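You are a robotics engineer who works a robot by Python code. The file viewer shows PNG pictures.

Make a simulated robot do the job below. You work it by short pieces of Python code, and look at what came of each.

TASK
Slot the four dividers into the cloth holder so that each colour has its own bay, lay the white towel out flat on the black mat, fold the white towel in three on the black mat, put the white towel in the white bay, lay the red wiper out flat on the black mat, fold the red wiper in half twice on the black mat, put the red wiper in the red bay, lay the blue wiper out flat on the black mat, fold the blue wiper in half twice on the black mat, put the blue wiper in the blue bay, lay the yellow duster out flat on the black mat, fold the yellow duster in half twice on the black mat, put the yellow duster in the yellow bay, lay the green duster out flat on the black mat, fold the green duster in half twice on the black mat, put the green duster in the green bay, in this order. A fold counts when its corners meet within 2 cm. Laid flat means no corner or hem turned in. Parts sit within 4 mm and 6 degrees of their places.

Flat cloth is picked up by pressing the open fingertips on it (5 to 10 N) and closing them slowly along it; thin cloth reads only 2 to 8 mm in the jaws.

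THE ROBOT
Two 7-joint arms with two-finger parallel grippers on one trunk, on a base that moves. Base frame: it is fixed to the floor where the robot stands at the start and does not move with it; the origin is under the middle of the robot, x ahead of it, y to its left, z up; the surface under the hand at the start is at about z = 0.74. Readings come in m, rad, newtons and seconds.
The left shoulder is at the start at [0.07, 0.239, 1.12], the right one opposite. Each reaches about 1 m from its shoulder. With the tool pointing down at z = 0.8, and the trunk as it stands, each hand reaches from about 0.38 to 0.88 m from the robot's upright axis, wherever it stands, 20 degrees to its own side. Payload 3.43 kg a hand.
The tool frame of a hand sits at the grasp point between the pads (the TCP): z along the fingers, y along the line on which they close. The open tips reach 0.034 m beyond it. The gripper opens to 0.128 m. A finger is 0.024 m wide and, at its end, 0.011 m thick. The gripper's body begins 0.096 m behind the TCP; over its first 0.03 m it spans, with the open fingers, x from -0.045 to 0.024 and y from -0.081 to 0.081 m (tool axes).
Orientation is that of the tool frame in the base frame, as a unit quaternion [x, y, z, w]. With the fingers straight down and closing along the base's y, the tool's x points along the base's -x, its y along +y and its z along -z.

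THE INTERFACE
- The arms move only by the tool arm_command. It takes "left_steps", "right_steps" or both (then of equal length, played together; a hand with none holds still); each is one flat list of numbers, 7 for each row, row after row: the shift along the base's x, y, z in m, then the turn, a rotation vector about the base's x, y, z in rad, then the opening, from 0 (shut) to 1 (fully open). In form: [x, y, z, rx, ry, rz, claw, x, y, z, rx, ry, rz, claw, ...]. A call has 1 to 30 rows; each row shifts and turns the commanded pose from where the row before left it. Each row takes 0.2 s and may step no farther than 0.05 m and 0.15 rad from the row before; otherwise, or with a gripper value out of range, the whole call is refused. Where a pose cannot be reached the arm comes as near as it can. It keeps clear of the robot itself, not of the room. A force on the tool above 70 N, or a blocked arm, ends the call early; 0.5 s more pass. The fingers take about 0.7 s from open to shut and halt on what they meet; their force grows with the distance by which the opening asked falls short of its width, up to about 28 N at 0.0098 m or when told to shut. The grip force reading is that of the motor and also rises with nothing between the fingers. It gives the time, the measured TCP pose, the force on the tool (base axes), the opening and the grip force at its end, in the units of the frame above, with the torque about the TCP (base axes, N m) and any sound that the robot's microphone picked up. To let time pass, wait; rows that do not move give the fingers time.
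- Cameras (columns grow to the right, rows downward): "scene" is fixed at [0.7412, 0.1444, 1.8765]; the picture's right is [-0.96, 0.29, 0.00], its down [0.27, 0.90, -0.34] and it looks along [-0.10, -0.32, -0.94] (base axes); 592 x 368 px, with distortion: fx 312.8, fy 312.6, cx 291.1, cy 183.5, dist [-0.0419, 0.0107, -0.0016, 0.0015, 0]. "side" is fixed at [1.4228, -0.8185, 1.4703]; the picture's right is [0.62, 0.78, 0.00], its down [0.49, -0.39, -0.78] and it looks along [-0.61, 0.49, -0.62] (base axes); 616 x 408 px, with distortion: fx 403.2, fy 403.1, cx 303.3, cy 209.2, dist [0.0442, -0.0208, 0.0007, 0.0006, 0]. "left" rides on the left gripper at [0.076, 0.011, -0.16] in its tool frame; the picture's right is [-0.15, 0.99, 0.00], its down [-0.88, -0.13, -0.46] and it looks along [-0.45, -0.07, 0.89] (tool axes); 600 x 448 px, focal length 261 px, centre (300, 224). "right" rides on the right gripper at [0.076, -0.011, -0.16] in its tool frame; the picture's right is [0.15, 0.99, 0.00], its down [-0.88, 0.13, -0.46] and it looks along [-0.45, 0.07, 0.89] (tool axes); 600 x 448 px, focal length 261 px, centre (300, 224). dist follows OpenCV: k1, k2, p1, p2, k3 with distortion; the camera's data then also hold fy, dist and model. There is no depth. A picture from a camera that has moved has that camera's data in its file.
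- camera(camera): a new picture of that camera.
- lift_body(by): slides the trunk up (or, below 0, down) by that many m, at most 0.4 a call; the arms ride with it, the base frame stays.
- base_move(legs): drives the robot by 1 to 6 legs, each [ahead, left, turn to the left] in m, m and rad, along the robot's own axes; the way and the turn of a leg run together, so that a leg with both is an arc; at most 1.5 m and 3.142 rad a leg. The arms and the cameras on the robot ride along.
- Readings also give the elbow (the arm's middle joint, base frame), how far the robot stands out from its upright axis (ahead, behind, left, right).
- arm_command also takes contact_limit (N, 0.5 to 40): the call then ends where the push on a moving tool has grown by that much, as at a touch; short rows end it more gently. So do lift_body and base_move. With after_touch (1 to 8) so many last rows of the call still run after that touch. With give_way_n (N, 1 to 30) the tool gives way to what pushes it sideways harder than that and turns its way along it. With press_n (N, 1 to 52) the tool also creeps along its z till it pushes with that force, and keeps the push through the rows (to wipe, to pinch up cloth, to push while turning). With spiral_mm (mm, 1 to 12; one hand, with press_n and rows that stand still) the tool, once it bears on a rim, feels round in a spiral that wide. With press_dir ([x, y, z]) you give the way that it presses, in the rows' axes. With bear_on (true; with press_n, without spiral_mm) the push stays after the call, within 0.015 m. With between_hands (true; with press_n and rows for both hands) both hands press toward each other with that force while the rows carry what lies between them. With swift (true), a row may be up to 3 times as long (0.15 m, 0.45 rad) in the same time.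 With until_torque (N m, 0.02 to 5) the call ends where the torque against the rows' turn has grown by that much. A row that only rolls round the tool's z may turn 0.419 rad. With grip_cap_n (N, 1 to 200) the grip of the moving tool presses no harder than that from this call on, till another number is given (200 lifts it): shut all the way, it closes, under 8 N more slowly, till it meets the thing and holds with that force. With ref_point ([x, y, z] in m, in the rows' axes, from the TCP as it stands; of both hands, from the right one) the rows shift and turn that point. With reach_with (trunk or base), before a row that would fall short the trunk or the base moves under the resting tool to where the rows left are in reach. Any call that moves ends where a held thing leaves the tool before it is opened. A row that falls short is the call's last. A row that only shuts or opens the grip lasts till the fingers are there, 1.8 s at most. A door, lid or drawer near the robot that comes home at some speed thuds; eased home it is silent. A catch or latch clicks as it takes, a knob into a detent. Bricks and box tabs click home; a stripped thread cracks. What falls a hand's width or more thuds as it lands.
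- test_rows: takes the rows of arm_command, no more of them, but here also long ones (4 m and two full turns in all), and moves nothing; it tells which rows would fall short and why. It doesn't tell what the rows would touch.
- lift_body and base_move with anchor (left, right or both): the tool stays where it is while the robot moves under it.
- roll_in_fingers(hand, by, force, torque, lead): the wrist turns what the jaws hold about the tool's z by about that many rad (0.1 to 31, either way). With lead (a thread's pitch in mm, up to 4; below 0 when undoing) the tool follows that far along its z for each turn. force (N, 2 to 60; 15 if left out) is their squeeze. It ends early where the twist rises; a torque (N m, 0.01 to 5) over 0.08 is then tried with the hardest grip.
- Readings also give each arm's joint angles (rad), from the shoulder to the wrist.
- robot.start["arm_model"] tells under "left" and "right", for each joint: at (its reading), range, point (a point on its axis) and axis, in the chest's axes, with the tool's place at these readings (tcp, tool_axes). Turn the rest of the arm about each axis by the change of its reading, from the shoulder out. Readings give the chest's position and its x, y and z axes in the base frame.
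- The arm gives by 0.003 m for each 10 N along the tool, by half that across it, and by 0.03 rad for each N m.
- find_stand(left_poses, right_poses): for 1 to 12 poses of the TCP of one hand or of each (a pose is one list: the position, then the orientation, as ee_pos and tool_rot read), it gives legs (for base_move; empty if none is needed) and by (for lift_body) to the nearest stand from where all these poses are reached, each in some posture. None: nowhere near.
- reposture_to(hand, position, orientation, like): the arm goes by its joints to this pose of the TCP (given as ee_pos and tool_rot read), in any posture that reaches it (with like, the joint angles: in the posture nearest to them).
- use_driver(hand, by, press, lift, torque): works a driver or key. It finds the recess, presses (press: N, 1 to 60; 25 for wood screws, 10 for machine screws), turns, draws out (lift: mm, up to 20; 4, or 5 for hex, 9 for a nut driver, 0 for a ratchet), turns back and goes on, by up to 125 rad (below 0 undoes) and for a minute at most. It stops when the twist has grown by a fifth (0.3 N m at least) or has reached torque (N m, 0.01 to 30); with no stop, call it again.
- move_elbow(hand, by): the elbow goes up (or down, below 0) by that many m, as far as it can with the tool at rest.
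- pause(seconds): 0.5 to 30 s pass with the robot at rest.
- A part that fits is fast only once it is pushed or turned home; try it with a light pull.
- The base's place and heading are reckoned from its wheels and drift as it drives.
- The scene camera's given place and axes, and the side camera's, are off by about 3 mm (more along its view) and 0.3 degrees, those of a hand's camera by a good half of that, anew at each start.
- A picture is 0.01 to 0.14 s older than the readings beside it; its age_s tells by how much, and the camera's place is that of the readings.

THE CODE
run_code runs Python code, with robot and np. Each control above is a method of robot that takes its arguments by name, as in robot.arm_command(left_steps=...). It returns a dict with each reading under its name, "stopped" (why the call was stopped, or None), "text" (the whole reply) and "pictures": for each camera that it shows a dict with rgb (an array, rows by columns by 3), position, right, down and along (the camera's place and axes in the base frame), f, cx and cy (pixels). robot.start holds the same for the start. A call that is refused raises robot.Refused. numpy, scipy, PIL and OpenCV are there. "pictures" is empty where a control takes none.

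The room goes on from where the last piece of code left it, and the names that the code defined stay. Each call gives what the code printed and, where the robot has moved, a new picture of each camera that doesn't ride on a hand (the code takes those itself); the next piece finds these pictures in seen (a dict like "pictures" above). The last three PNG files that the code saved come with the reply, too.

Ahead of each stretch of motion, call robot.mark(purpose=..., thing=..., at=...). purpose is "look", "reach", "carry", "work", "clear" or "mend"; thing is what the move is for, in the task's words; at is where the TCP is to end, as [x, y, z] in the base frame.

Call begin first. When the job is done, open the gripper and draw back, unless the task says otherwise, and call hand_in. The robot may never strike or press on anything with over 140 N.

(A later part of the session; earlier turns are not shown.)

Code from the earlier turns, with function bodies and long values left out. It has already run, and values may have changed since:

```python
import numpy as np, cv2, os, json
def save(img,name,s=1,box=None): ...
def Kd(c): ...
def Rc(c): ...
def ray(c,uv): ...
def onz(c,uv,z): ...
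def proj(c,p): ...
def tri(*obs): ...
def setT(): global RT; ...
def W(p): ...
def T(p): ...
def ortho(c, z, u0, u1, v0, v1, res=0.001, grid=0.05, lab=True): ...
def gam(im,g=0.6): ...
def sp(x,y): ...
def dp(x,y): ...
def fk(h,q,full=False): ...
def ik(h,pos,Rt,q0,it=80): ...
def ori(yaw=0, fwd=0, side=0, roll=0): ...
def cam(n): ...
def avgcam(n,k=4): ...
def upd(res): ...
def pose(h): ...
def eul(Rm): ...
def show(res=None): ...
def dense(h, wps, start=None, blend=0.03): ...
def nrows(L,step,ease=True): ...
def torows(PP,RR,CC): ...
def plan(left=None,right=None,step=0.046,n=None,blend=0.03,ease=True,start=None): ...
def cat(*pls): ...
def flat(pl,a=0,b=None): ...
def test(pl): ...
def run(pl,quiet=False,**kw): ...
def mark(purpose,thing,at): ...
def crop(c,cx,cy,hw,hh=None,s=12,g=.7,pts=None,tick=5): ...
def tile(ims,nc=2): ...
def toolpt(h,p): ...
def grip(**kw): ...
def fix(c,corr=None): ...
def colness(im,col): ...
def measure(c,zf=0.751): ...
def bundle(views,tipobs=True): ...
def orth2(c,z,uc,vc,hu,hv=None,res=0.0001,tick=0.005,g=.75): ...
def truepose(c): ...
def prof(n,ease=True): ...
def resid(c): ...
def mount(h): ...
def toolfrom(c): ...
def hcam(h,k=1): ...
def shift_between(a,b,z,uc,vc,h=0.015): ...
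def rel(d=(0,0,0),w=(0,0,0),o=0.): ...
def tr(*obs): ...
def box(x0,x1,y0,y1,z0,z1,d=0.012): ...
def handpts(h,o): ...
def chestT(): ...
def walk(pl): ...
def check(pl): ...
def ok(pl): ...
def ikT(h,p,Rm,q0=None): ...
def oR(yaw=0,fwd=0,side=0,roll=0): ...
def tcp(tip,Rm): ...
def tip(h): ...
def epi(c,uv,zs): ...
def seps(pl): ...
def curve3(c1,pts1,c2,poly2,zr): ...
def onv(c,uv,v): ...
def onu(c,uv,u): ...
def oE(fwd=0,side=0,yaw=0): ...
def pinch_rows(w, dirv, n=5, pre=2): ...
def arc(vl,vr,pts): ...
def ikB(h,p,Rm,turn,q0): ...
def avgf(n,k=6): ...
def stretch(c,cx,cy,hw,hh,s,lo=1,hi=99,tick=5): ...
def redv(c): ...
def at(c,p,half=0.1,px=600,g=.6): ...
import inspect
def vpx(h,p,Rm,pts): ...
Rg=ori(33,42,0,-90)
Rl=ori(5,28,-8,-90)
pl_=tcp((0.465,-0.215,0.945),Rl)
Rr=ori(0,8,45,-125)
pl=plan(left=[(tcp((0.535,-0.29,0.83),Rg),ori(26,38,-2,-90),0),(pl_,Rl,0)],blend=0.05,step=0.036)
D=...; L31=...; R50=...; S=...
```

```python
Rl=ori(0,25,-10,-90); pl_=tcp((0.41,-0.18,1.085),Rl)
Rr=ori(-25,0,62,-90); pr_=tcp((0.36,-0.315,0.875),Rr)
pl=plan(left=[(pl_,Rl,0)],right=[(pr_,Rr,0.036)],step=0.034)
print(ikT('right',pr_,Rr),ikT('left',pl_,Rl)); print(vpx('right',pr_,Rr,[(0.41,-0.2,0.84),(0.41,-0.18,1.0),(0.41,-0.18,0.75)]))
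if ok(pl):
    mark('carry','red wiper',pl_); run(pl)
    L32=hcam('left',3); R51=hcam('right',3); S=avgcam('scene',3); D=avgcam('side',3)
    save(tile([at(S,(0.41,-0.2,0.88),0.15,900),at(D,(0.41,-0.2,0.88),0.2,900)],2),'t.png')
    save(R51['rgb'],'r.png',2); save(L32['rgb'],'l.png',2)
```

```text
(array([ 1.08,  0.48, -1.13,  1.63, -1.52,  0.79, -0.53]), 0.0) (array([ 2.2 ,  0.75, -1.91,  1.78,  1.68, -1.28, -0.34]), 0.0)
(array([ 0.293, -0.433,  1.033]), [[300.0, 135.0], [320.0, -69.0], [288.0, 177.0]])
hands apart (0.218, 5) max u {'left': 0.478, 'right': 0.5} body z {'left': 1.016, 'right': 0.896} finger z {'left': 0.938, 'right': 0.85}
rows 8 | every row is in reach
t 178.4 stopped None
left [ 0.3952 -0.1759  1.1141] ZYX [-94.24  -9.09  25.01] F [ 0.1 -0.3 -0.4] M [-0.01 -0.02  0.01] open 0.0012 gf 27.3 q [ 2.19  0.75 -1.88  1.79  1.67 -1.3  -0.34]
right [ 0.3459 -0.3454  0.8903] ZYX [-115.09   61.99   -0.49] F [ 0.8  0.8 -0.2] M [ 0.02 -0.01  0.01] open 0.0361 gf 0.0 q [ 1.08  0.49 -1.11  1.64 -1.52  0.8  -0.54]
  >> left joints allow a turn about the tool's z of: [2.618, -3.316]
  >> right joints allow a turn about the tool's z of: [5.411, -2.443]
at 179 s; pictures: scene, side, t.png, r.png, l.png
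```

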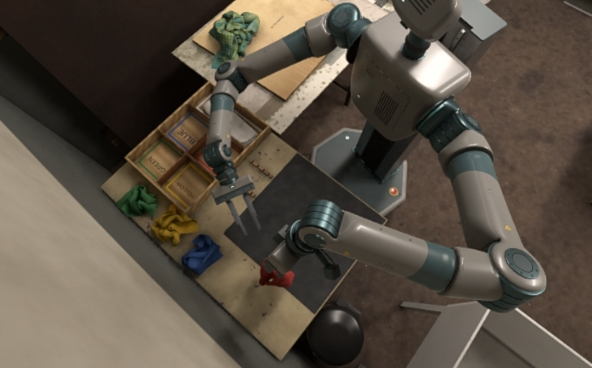

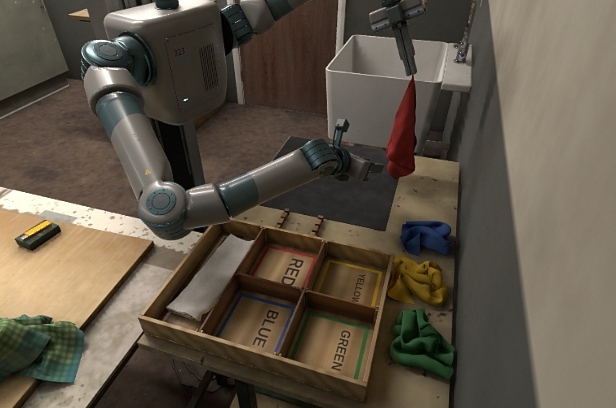

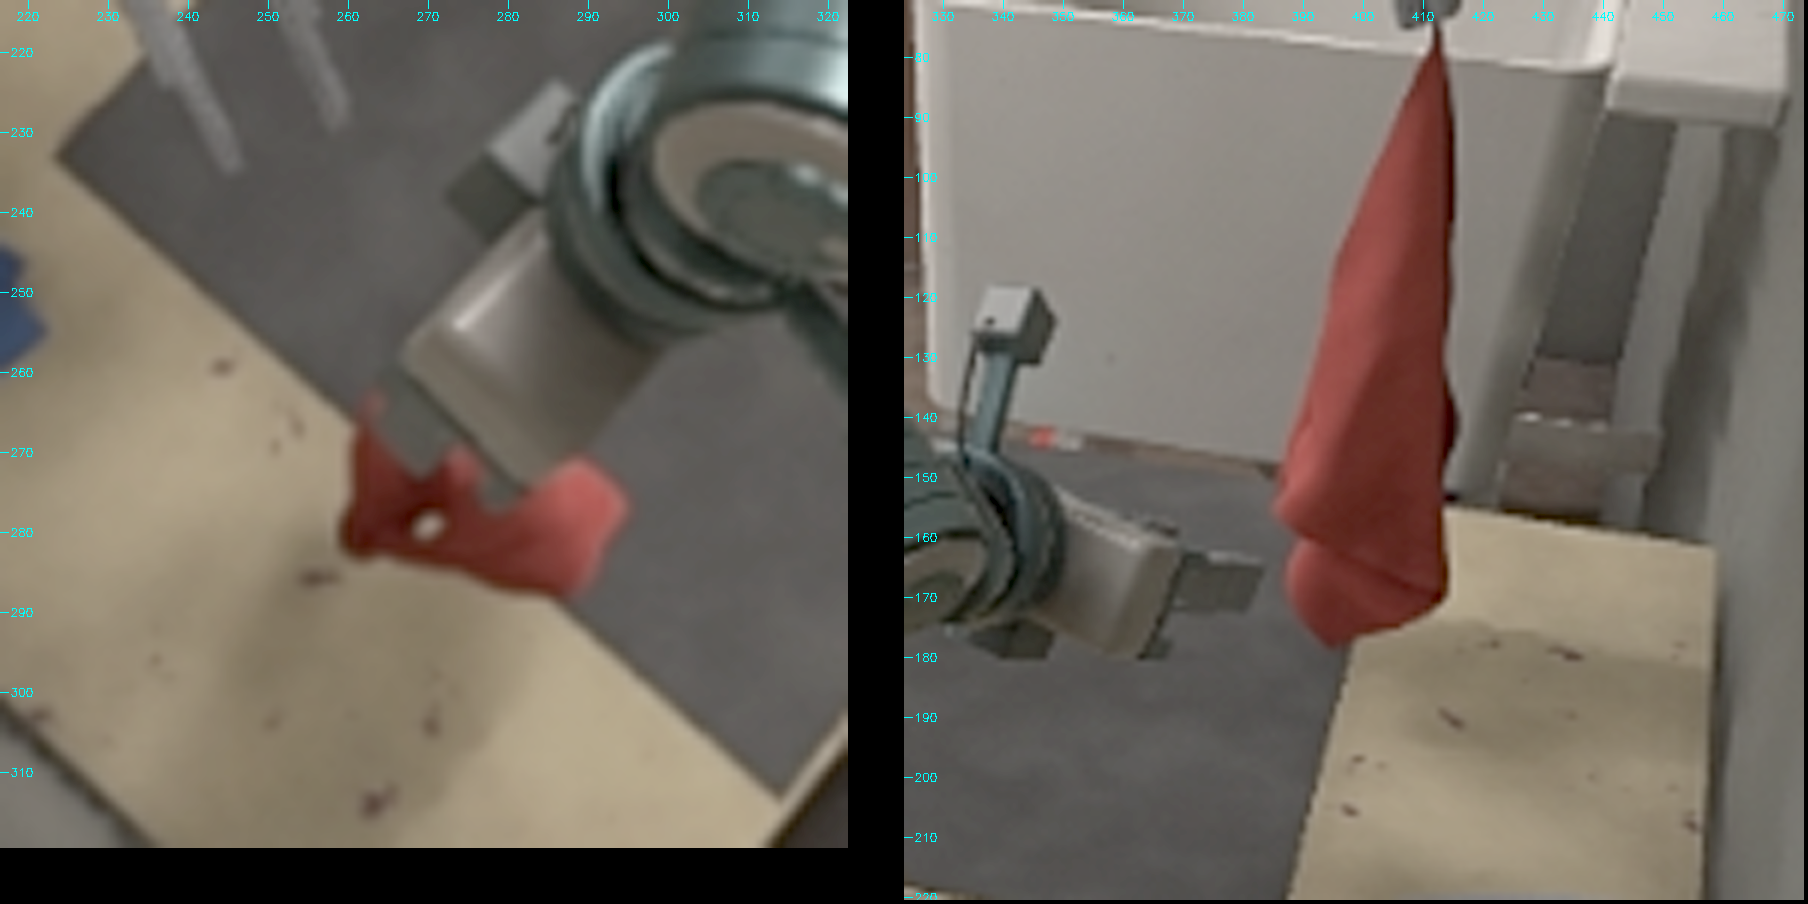

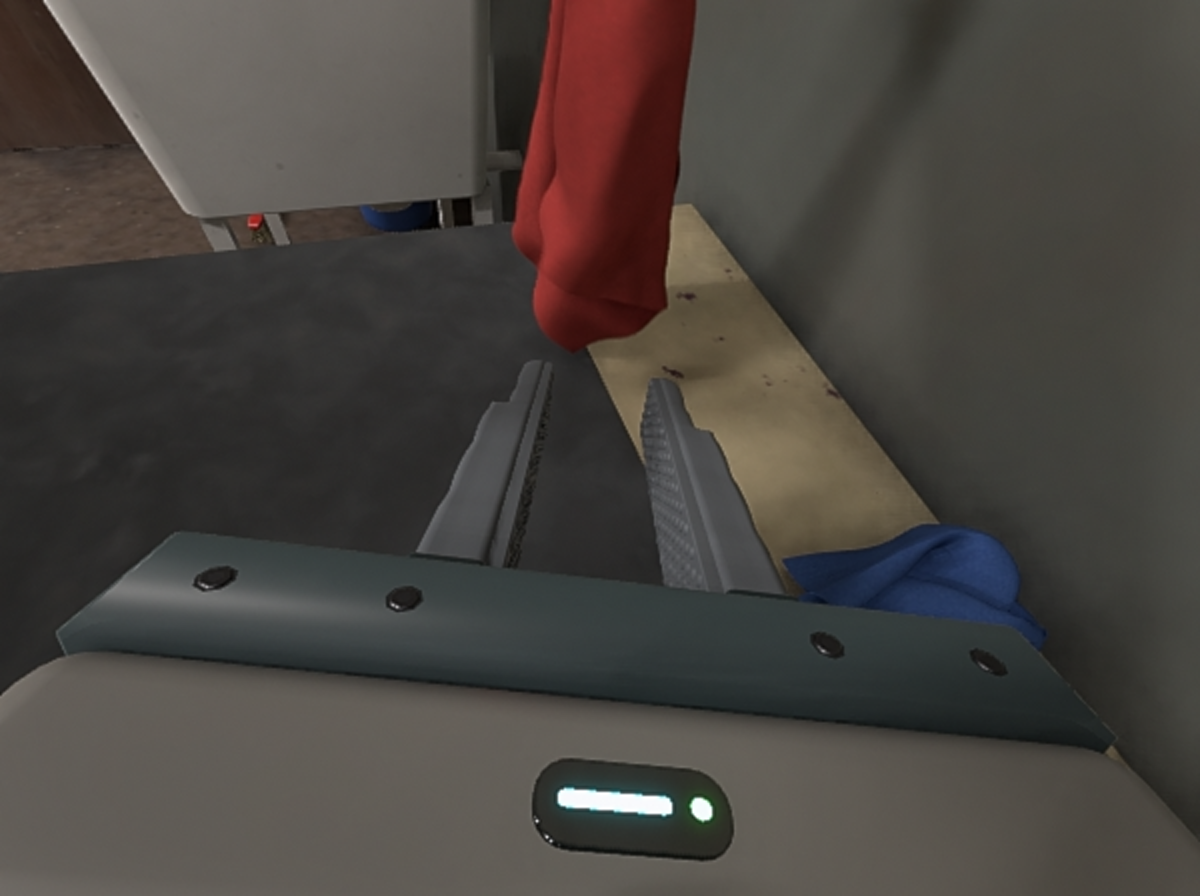

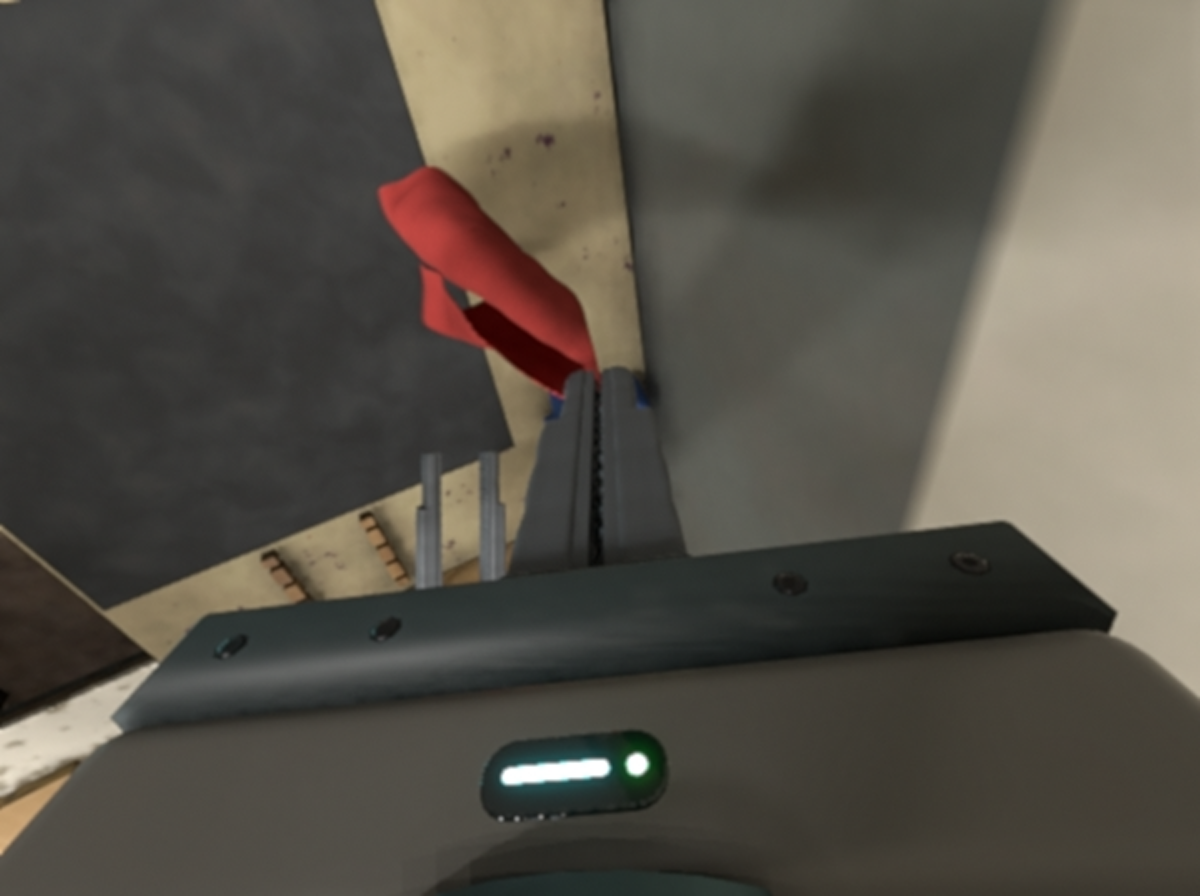

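```python
import time
time.sleep(1.5)
L32=hcam('left',3); R51=hcam('right',3); S=avgcam('scene',4); D=avgcam('side',4)
save(tile([crop(R51,295,120,60,s=7,g=.55,tick=10),crop(L32,245,145,60,s=7,g=.6,tick=10),crop(D,400,155,28,s=15),crop(S,277,274,21,s=20)],2),'t.png')
```

```text
at 181 s; pictures: t.png
```

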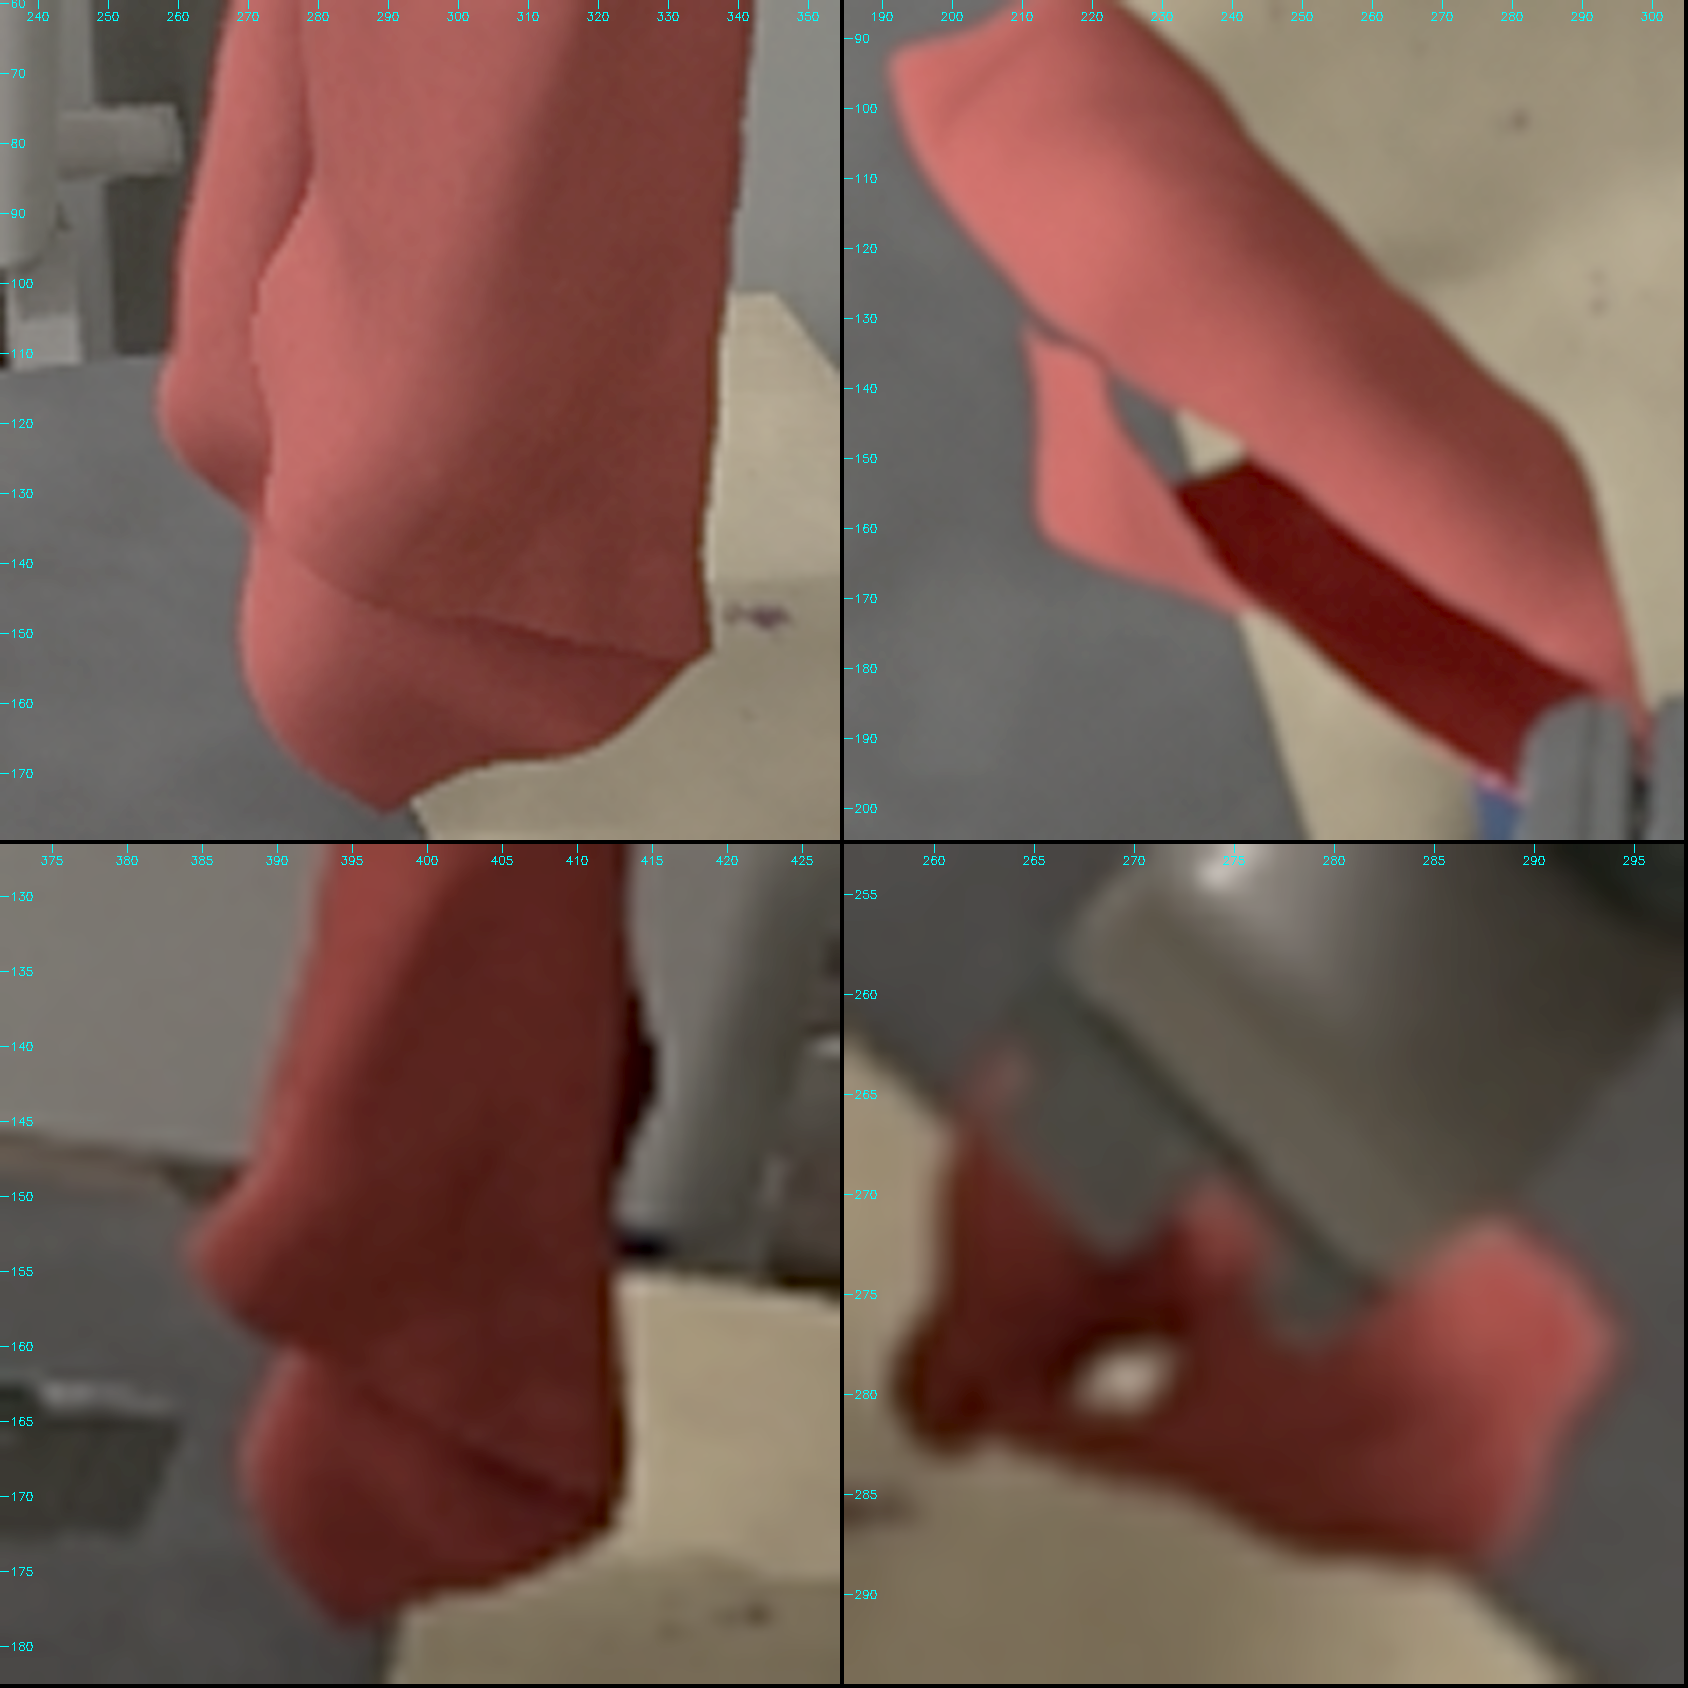

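```python
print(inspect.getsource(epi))
def ray(c,uv,zs): return np.array([T(onz(fix(c),uv,z)) for z in zs])
def drawrays(c,src,uvs,zs,cx,cy,hw,s,g=.55):
    im=crop(c,cx,cy,hw,s=s,g=g,tick=10); x0=int(cx-hw); y0=int(cy-hw)
    cols=[(0,255,0),(255,255,0),(0,128,255),(255,0,255),(255,255,255),(0,0,0)]
    for k,uv in enumerate(uvs):
        for z,p in zip(zs,ray(src,uv,zs)):
            q=(proj(fix(c),W(p))-[x0,y0]+.5)*s
            cv2.circle(im,(int(q[0]),int(q[1])),3,cols[k%6],-1); cv2.putText(im,'%d'%round(z*100),(int(q[0])+4,int(q[1])),0,.35,cols[k%6],1)
    return im
uvs=[(210.5,131),(212,160),(241,171.5),(191,93),(222,137),(233,154)]
zs=np.arange(0.78,0.96,0.02)
save(tile([drawrays(R51,L32,uvs,zs,290,110,70,6),drawrays(D,L32,uvs,zs,395,150,35,12)],2),'t.png')
for uv in uvs: print(uv,ray(L32,uv,[0.82,0.85,0.88]).round(3).tolist())
print('low',tr((R51,(290,175.5)),(D,(395,178.5))),'fold',tr((R51,(336,153)),(D,(412.5,171.5)),(S,(259,281))))
```

```text
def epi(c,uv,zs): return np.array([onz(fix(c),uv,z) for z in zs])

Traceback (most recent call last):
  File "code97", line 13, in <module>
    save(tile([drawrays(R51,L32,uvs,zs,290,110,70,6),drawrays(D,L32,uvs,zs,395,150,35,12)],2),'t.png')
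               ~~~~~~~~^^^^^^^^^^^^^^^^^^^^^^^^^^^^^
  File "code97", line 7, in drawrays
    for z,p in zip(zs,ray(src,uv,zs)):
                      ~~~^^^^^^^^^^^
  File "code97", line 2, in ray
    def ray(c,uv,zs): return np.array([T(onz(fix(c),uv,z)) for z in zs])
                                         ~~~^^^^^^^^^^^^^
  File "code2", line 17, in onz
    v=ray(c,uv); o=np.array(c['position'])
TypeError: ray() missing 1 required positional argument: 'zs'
at 181 s; pictures: none, as the robot has not moved
```

```python
import re
def ray(c,uv):
    K,d=Kd(c); uv=np.array(uv,float).reshape(-1,1,2)
    n=cv2.undistortPoints(uv,K,d).reshape(-1,2)
    v=np.c_[n,np.ones(len(n))]@Rc(c)
    return v/np.linalg.norm(v,axis=1,keepdims=True)
def rayz(c,uv,zs): return np.array([T(onz(fix(c),uv,z)) for z in zs])
def drawrays(c,src,uvs,zs,cx,cy,hw,s,g=.55):
    im=crop(c,cx,cy,hw,s=s,g=g,tick=10); x0=int(cx-hw); y0=int(cy-hw)
    cols=[(0,255,0),(255,255,0),(0,128,255),(255,0,255),(255,255,255),(0,0,0)]
    for k,uv in enumerate(uvs):
        for z,p in zip(zs,rayz(src,uv,zs)):
            q=(proj(fix(c),W(p))-[x0,y0]+.5)*s
            cv2.circle(im,(int(q[0]),int(q[1])),3,cols[k%6],-1); cv2.putText(im,'%d'%round(z*100),(int(q[0])+4,int(q[1])),0,.35,cols[k%6],1)
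    return im
save(tile([drawrays(R51,L32,uvs,zs,290,110,70,6),drawrays(D,L32,uvs,zs,395,150,35,12)],2),'t.png')
for uv in uvs: print(uv,rayz(L32,uv,[0.82,0.85,0.88]).round(3).tolist())
print('low',tr((R51,(290,175.5)),(D,(395,178.5))),'fold',tr((R51,(336,153)),(D,(412.5,171.5)),(S,(259,281))))
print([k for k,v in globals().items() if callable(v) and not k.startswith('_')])
```

```text
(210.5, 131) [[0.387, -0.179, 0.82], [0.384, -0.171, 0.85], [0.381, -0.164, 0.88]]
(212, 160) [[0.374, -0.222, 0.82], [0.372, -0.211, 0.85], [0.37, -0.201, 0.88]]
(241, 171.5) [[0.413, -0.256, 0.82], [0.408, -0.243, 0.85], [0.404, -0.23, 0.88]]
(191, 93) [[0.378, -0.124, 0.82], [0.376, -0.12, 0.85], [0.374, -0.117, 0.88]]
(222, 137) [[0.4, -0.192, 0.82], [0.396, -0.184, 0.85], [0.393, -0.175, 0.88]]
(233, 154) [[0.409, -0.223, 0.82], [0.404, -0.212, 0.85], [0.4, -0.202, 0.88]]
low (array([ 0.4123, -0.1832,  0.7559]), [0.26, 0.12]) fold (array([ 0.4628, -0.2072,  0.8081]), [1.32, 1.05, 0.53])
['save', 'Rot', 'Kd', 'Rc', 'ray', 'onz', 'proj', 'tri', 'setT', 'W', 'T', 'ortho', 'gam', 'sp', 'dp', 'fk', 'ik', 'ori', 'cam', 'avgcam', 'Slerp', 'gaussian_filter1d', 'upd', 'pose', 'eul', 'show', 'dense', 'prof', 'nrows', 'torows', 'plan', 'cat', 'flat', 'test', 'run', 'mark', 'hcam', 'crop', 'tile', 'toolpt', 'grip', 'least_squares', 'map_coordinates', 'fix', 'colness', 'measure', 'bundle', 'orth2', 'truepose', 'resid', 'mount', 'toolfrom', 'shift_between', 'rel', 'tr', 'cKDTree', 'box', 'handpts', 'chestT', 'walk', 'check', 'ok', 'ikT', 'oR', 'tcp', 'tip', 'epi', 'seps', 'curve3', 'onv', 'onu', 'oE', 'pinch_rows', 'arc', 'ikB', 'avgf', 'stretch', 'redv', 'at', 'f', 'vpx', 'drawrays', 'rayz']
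at 181 s; pictures: t.png
```

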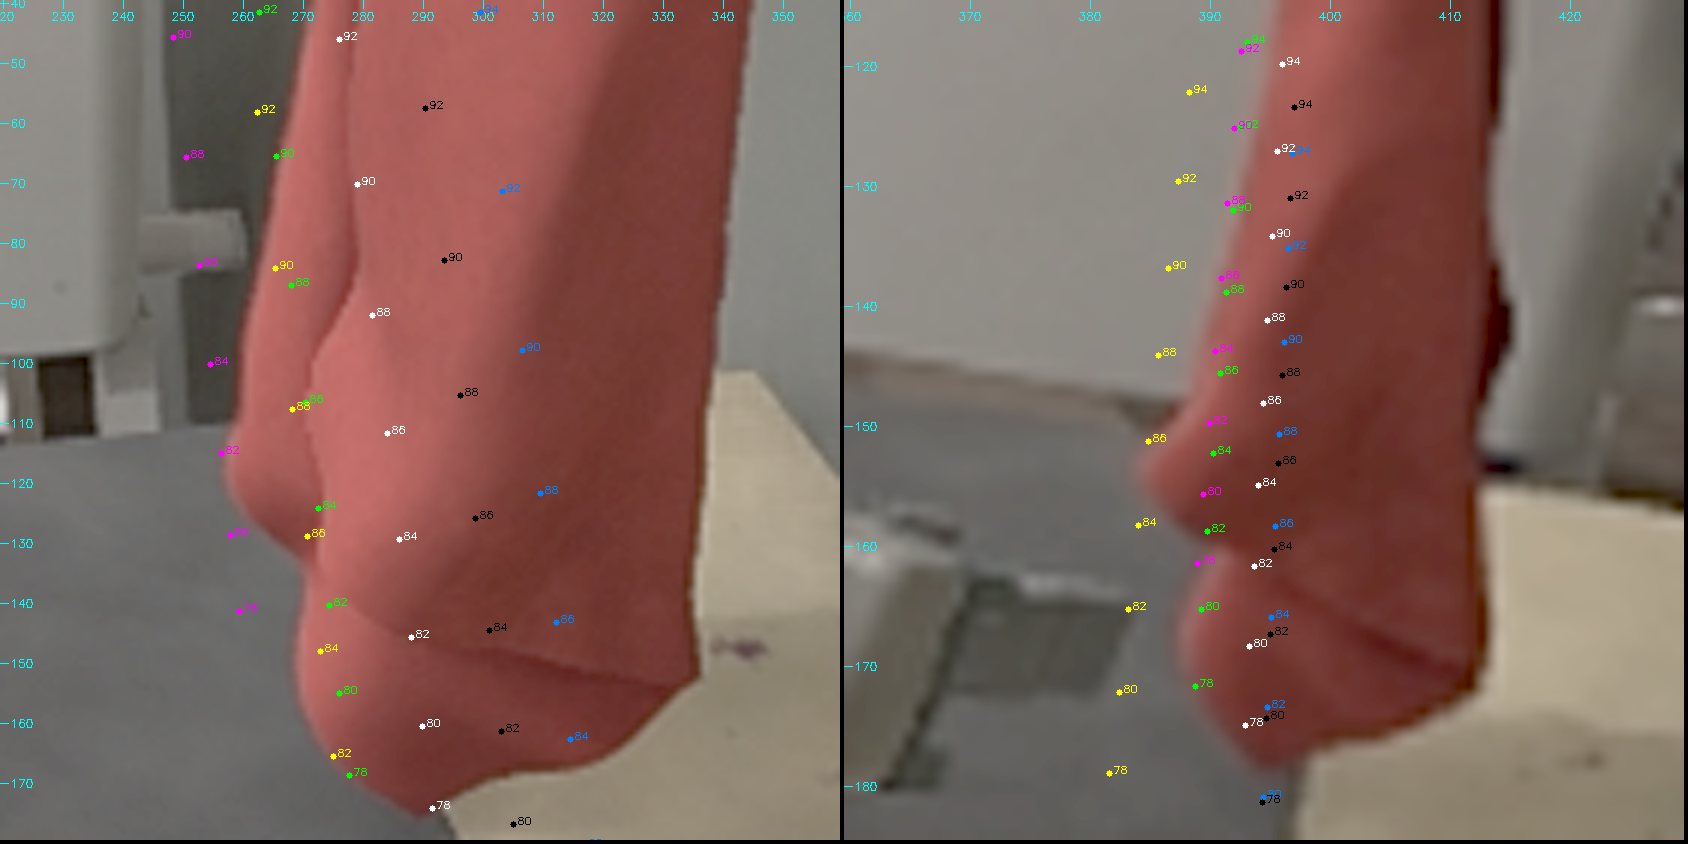

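```python
Rl=ori(90,-12,-20,-90); pl_=tcp((0.41,-0.18,1.09),Rl)
Rr=ori(-50,0,66,-90); pr_=tcp((0.335,-0.275,0.89),Rr)
print(Rl[:,2],Rr[:,2])
pl=plan(left=[(pl_,Rl,0)],right=[(pr_,Rr,0.034)],n=14)
print(ikT('right',pr_,Rr),ikT('left',pl_,Rl)); print(vpx('right',pr_,Rr,[(0.40,-0.207,0.86),(0.41,-0.18,1.0),(0.41,-0.18,0.75)]))
if ok(pl):
    mark('reach','red wiper',pr_); run(pl); time.sleep(1.0)
    L33=hcam('left',3); R52=hcam('right',3); S=avgcam('scene',3); D=avgcam('side',3)
    save(tile([at(S,(0.41,-0.2,0.88),0.12,900),at(D,(0.41,-0.2,0.86),0.12,900)],2),'t.png')
    save(R52['rgb'],'r.png',2); save(L33['rgb'],'l.png',2)
```

```text
[ 0.342  -0.1954 -0.9192] [ 0.6998  0.5872 -0.4067]
(array([ 0.91,  0.41, -1.08,  2.03, -2.54,  0.91,  0.49]), 0.0) (array([ 2.22,  0.73, -1.94,  1.7 ,  1.8 , -1.27,  1.21]), 0.0001)
(array([ 0.216, -0.361,  1.038]), [[292.0, 155.0], [297.0, -22.0], [275.0, 204.0]])
hands apart (0.207, 10) max u {'left': 0.447, 'right': 0.392} body z {'left': 1.161, 'right': 0.895} finger z {'left': 1.076, 'right': 0.864}
rows 14 | every row is in reach
t 184.5 stopped None
left [ 0.3992 -0.1736  1.1223] ZYX [  4.13 -19.86 -12.58] F [ 0.4 -0.4 -0.1] M [-0.03 -0.01 -0.02] open 0.0012 gf 27.4 q [ 2.23  0.73 -1.93  1.72  1.8  -1.28  1.22]
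right [ 0.3117 -0.2937  0.9036] ZYX [-139.38   65.65    0.72] F [-0.2  0.6 -0.2] M [0.01 0.04 0.  ] open 0.0349 gf 0.1 q [ 0.88  0.39 -1.03  2.04 -2.54  0.95  0.45]
  >> left joints allow a turn about the tool's z of: [4.189, -1.92]
  >> right joints allow a turn about the tool's z of: [2.443, -4.189]
at 187 s; pictures: scene, side, t.png, r.png, l.png
```

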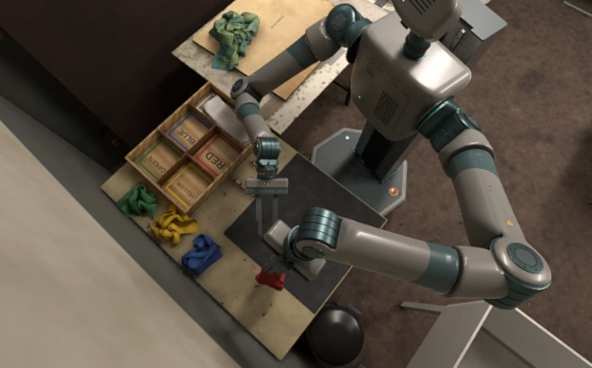

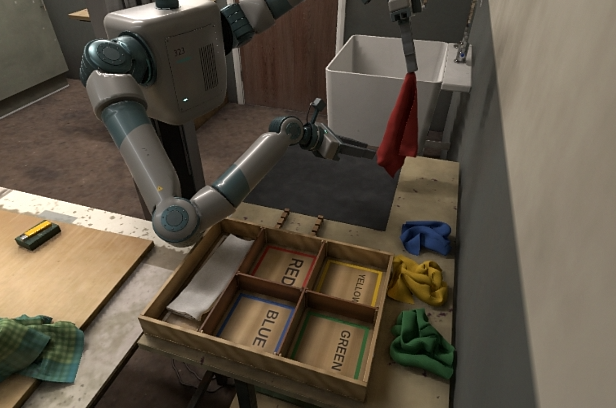

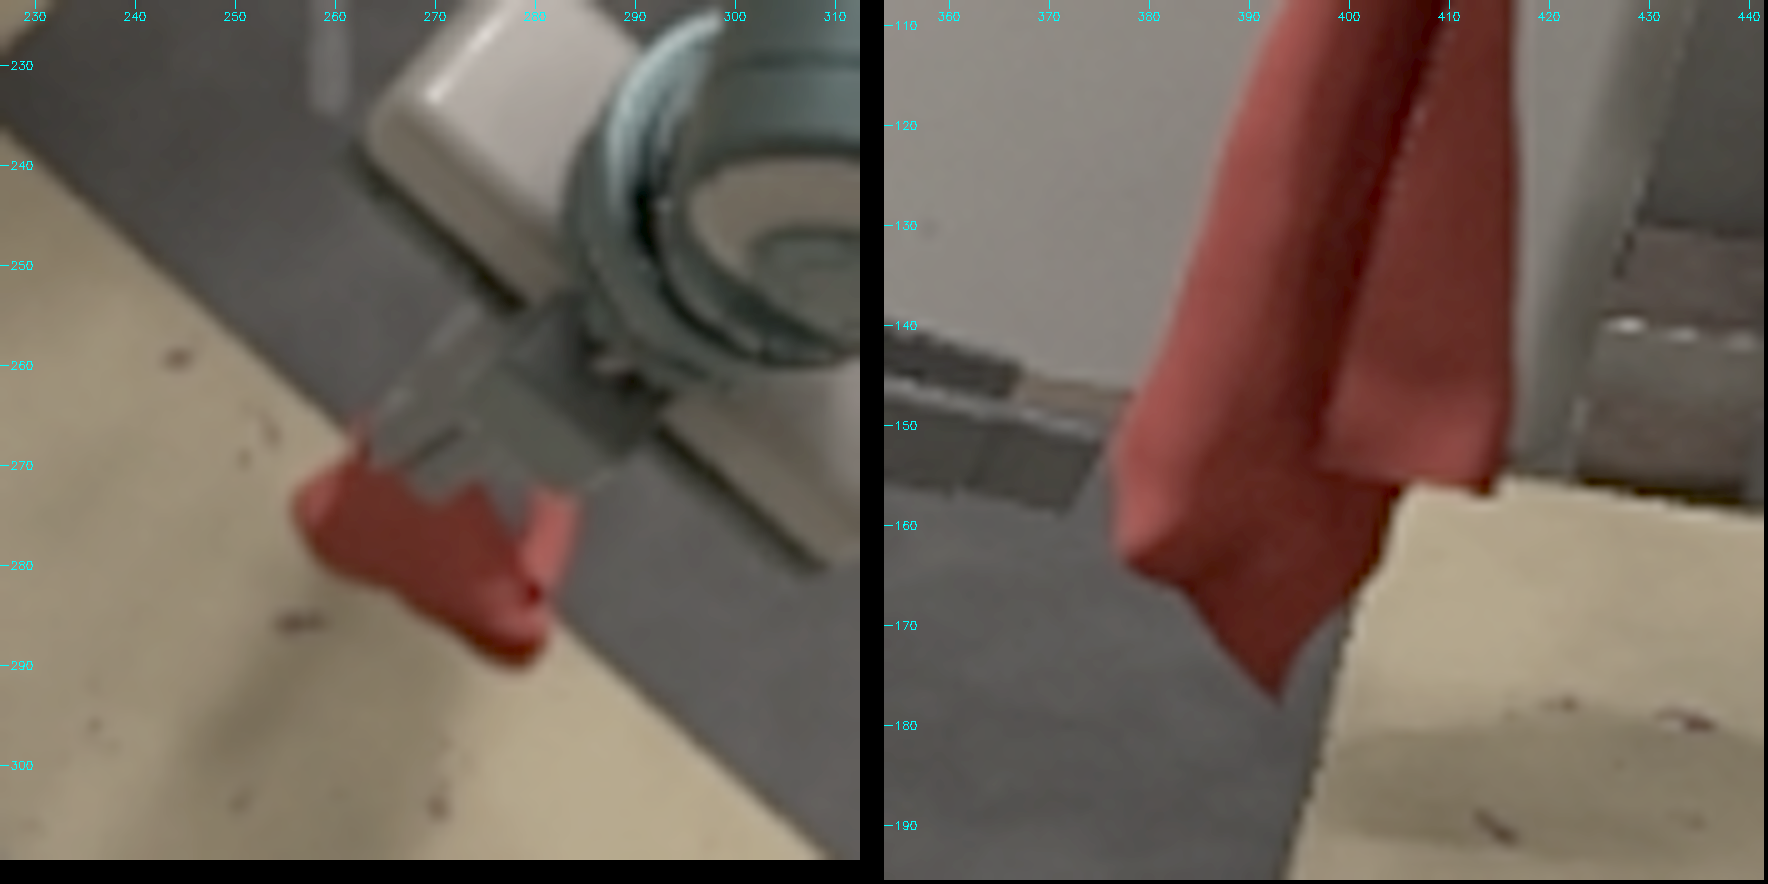

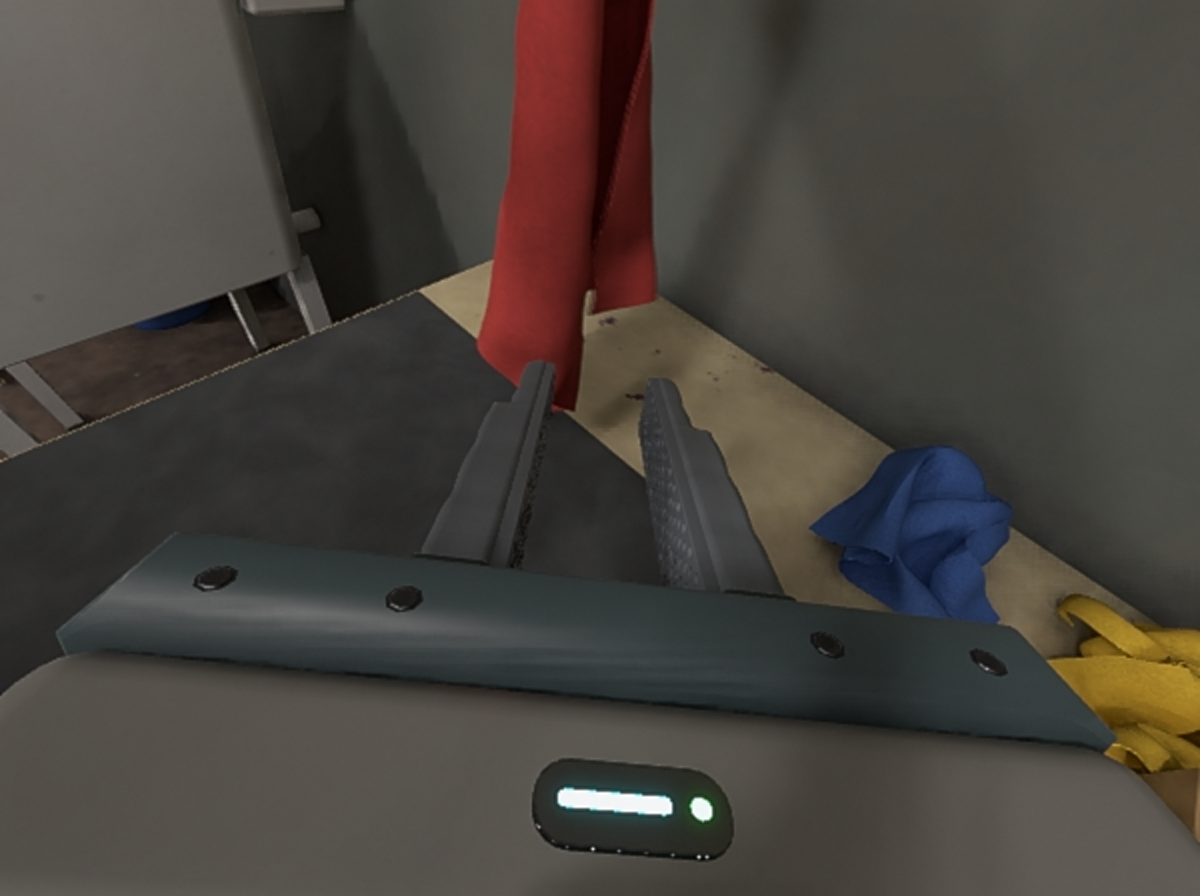

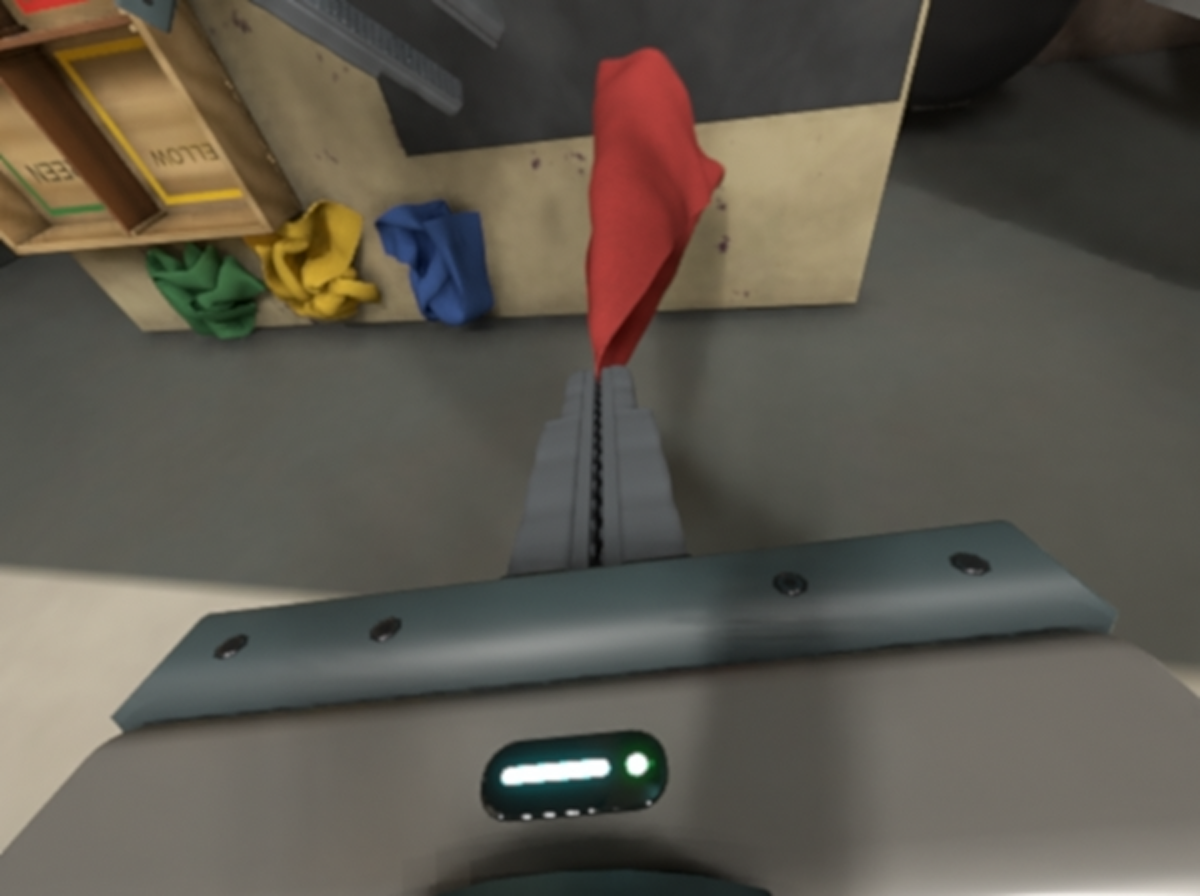

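```python
L33=hcam('left',3); R52=hcam('right',4); S=avgcam('scene',6); D=avgcam('side',6)
print('corner',tr((R52,(297.5,156.5)),(D,(397,154.3))))
print('bend',tr((R52,(328,150)),(D,(415.5,155))))
print('low',tr((R52,(287,205)),(D,(393,178))))
save(tile([crop(R52,295,140,60,s=7,g=.5,tick=10),crop(D,398,150,28,s=15,g=.55),crop(S,270,276,21,s=20,g=.55),crop(L33,320,80,70,s=6,tick=10)],2),'t.png')
```

```text
corner (array([ 0.4074, -0.2089,  0.8571]), [0.22, 0.08])
bend (array([ 0.4563, -0.2142,  0.8583]), [6.98, 2.91])
low (array([ 0.4075, -0.2048,  0.7711]), [0.61, 0.28])
at 187 s; pictures: t.png
```

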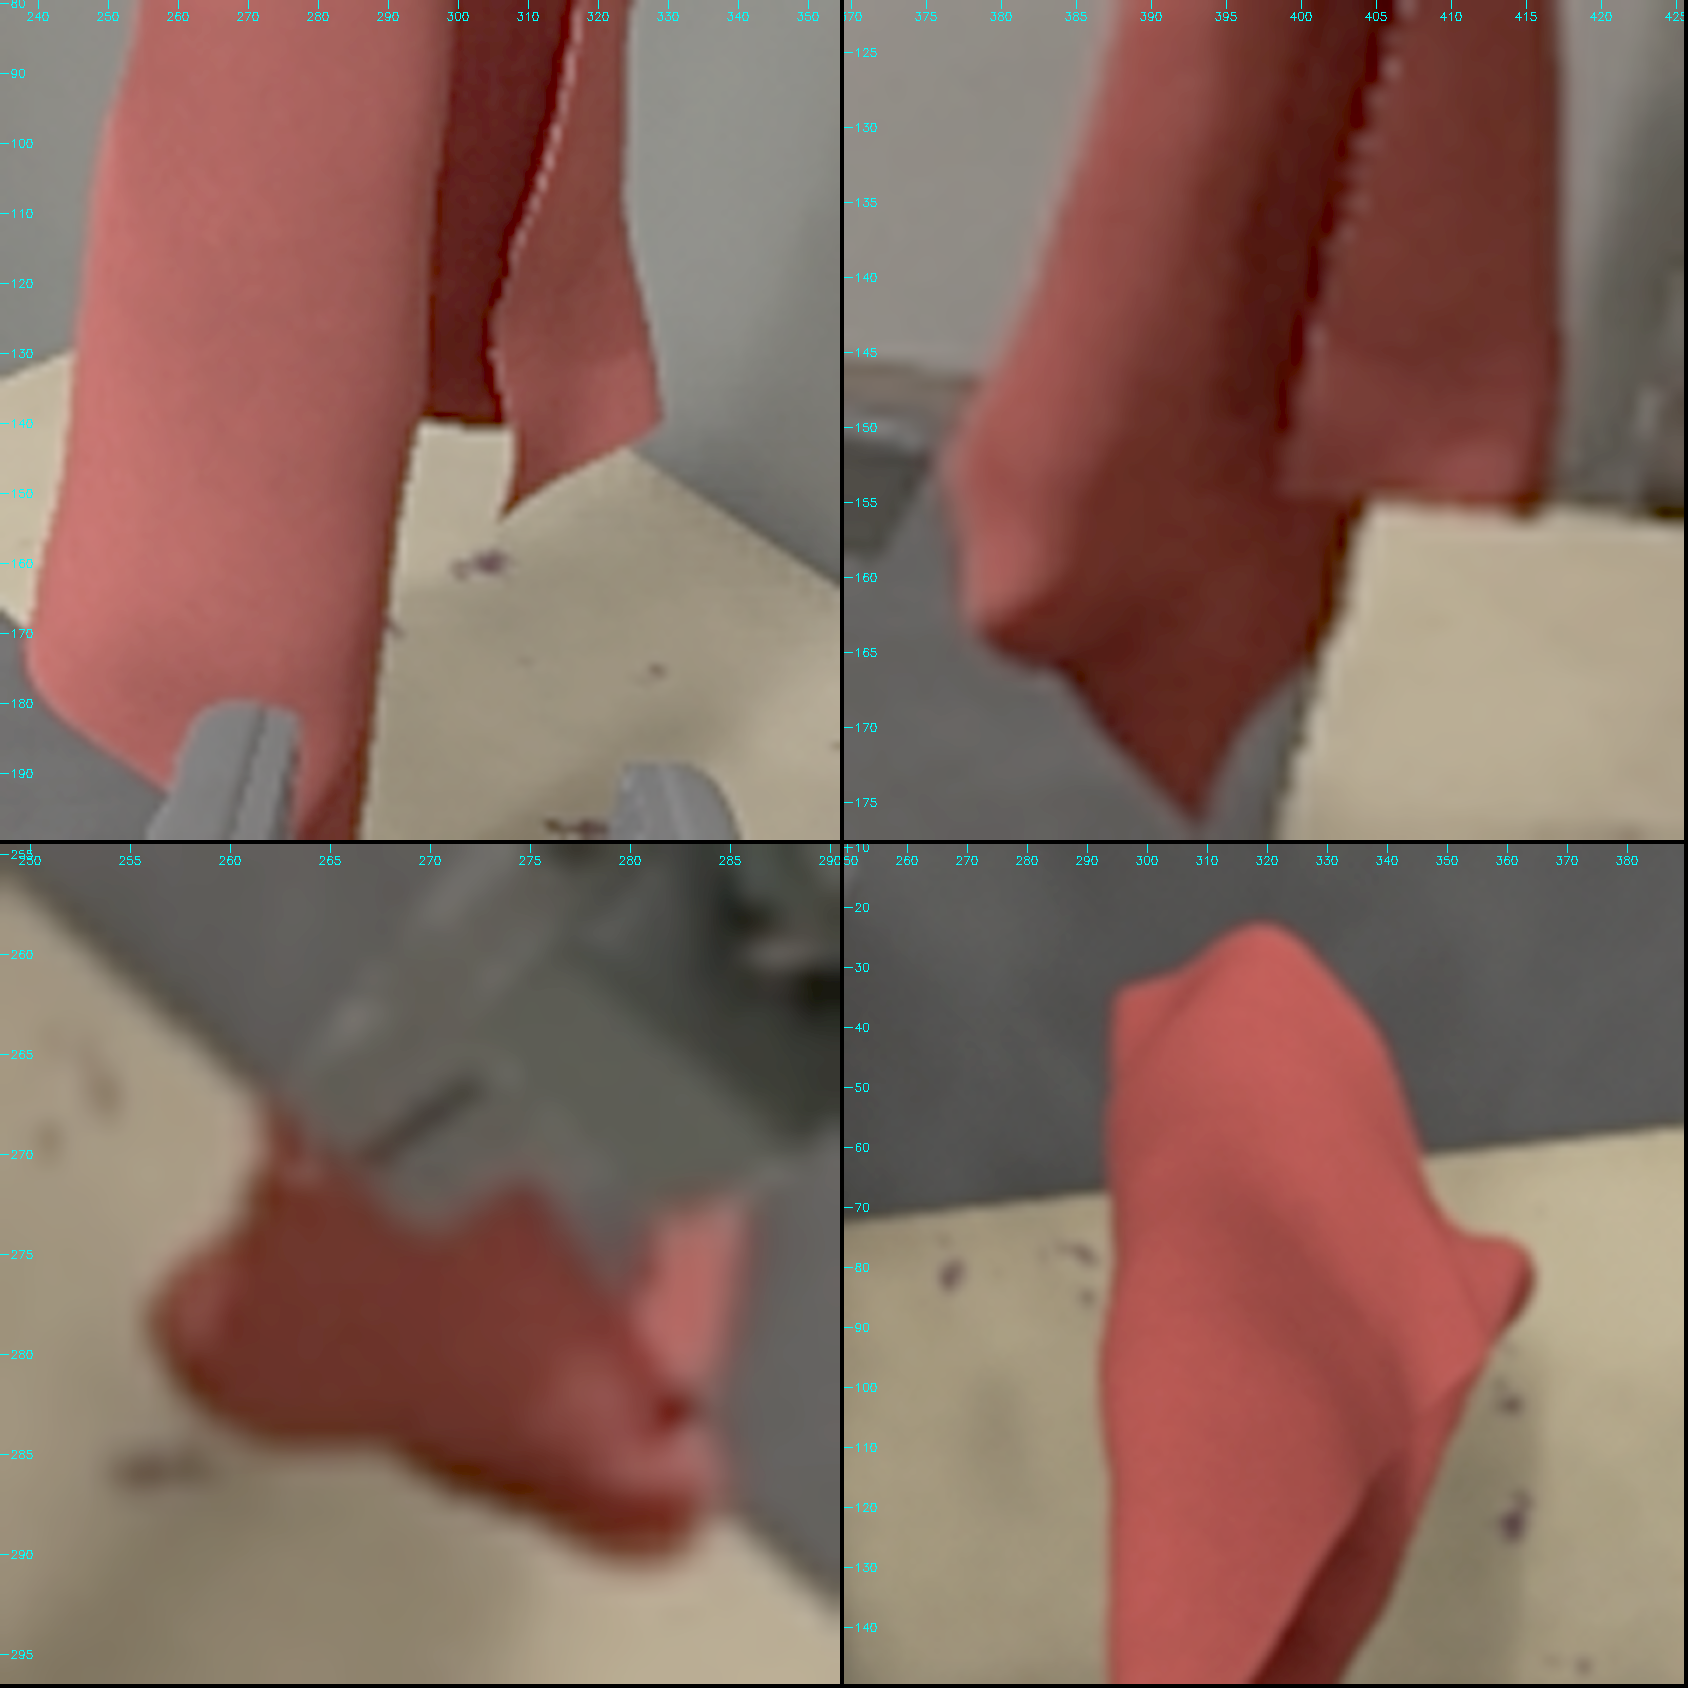

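```python
def redmask(c):
    a=c['rgb'].astype(float); return (a[...,0]>1.6*a[...,1]+8)&(a[...,0]>1.6*a[...,2]+8)
prev=None
for k in range(8):
    c=cam('right'); m=redmask(c)[:200,200:400]
    ys,xs=np.nonzero(m[100:150]); print(k, m.sum(), xs.mean().round(2), xs.max(), None if prev is None else (m^prev).sum()); prev=m; time.sleep(0.3)
R52=hcam('right',2); D=avgcam('side',4); S=avgcam('scene',4)
save(tile([crop(R52,305,140,40,s=10,g=.5,tick=5),crop(D,402,150,20,s=20,g=.55)],2),'t.png')
```

```text
0 12866 84.81 128 None
1 12866 84.8 128 14
2 12865 84.8 128 11
3 12868 84.81 128 13
4 12866 84.81 128 14
5 12865 84.8 128 9
6 12868 84.8 128 11
7 12862 84.82 128 14
at 187 s; pictures: t.png
```

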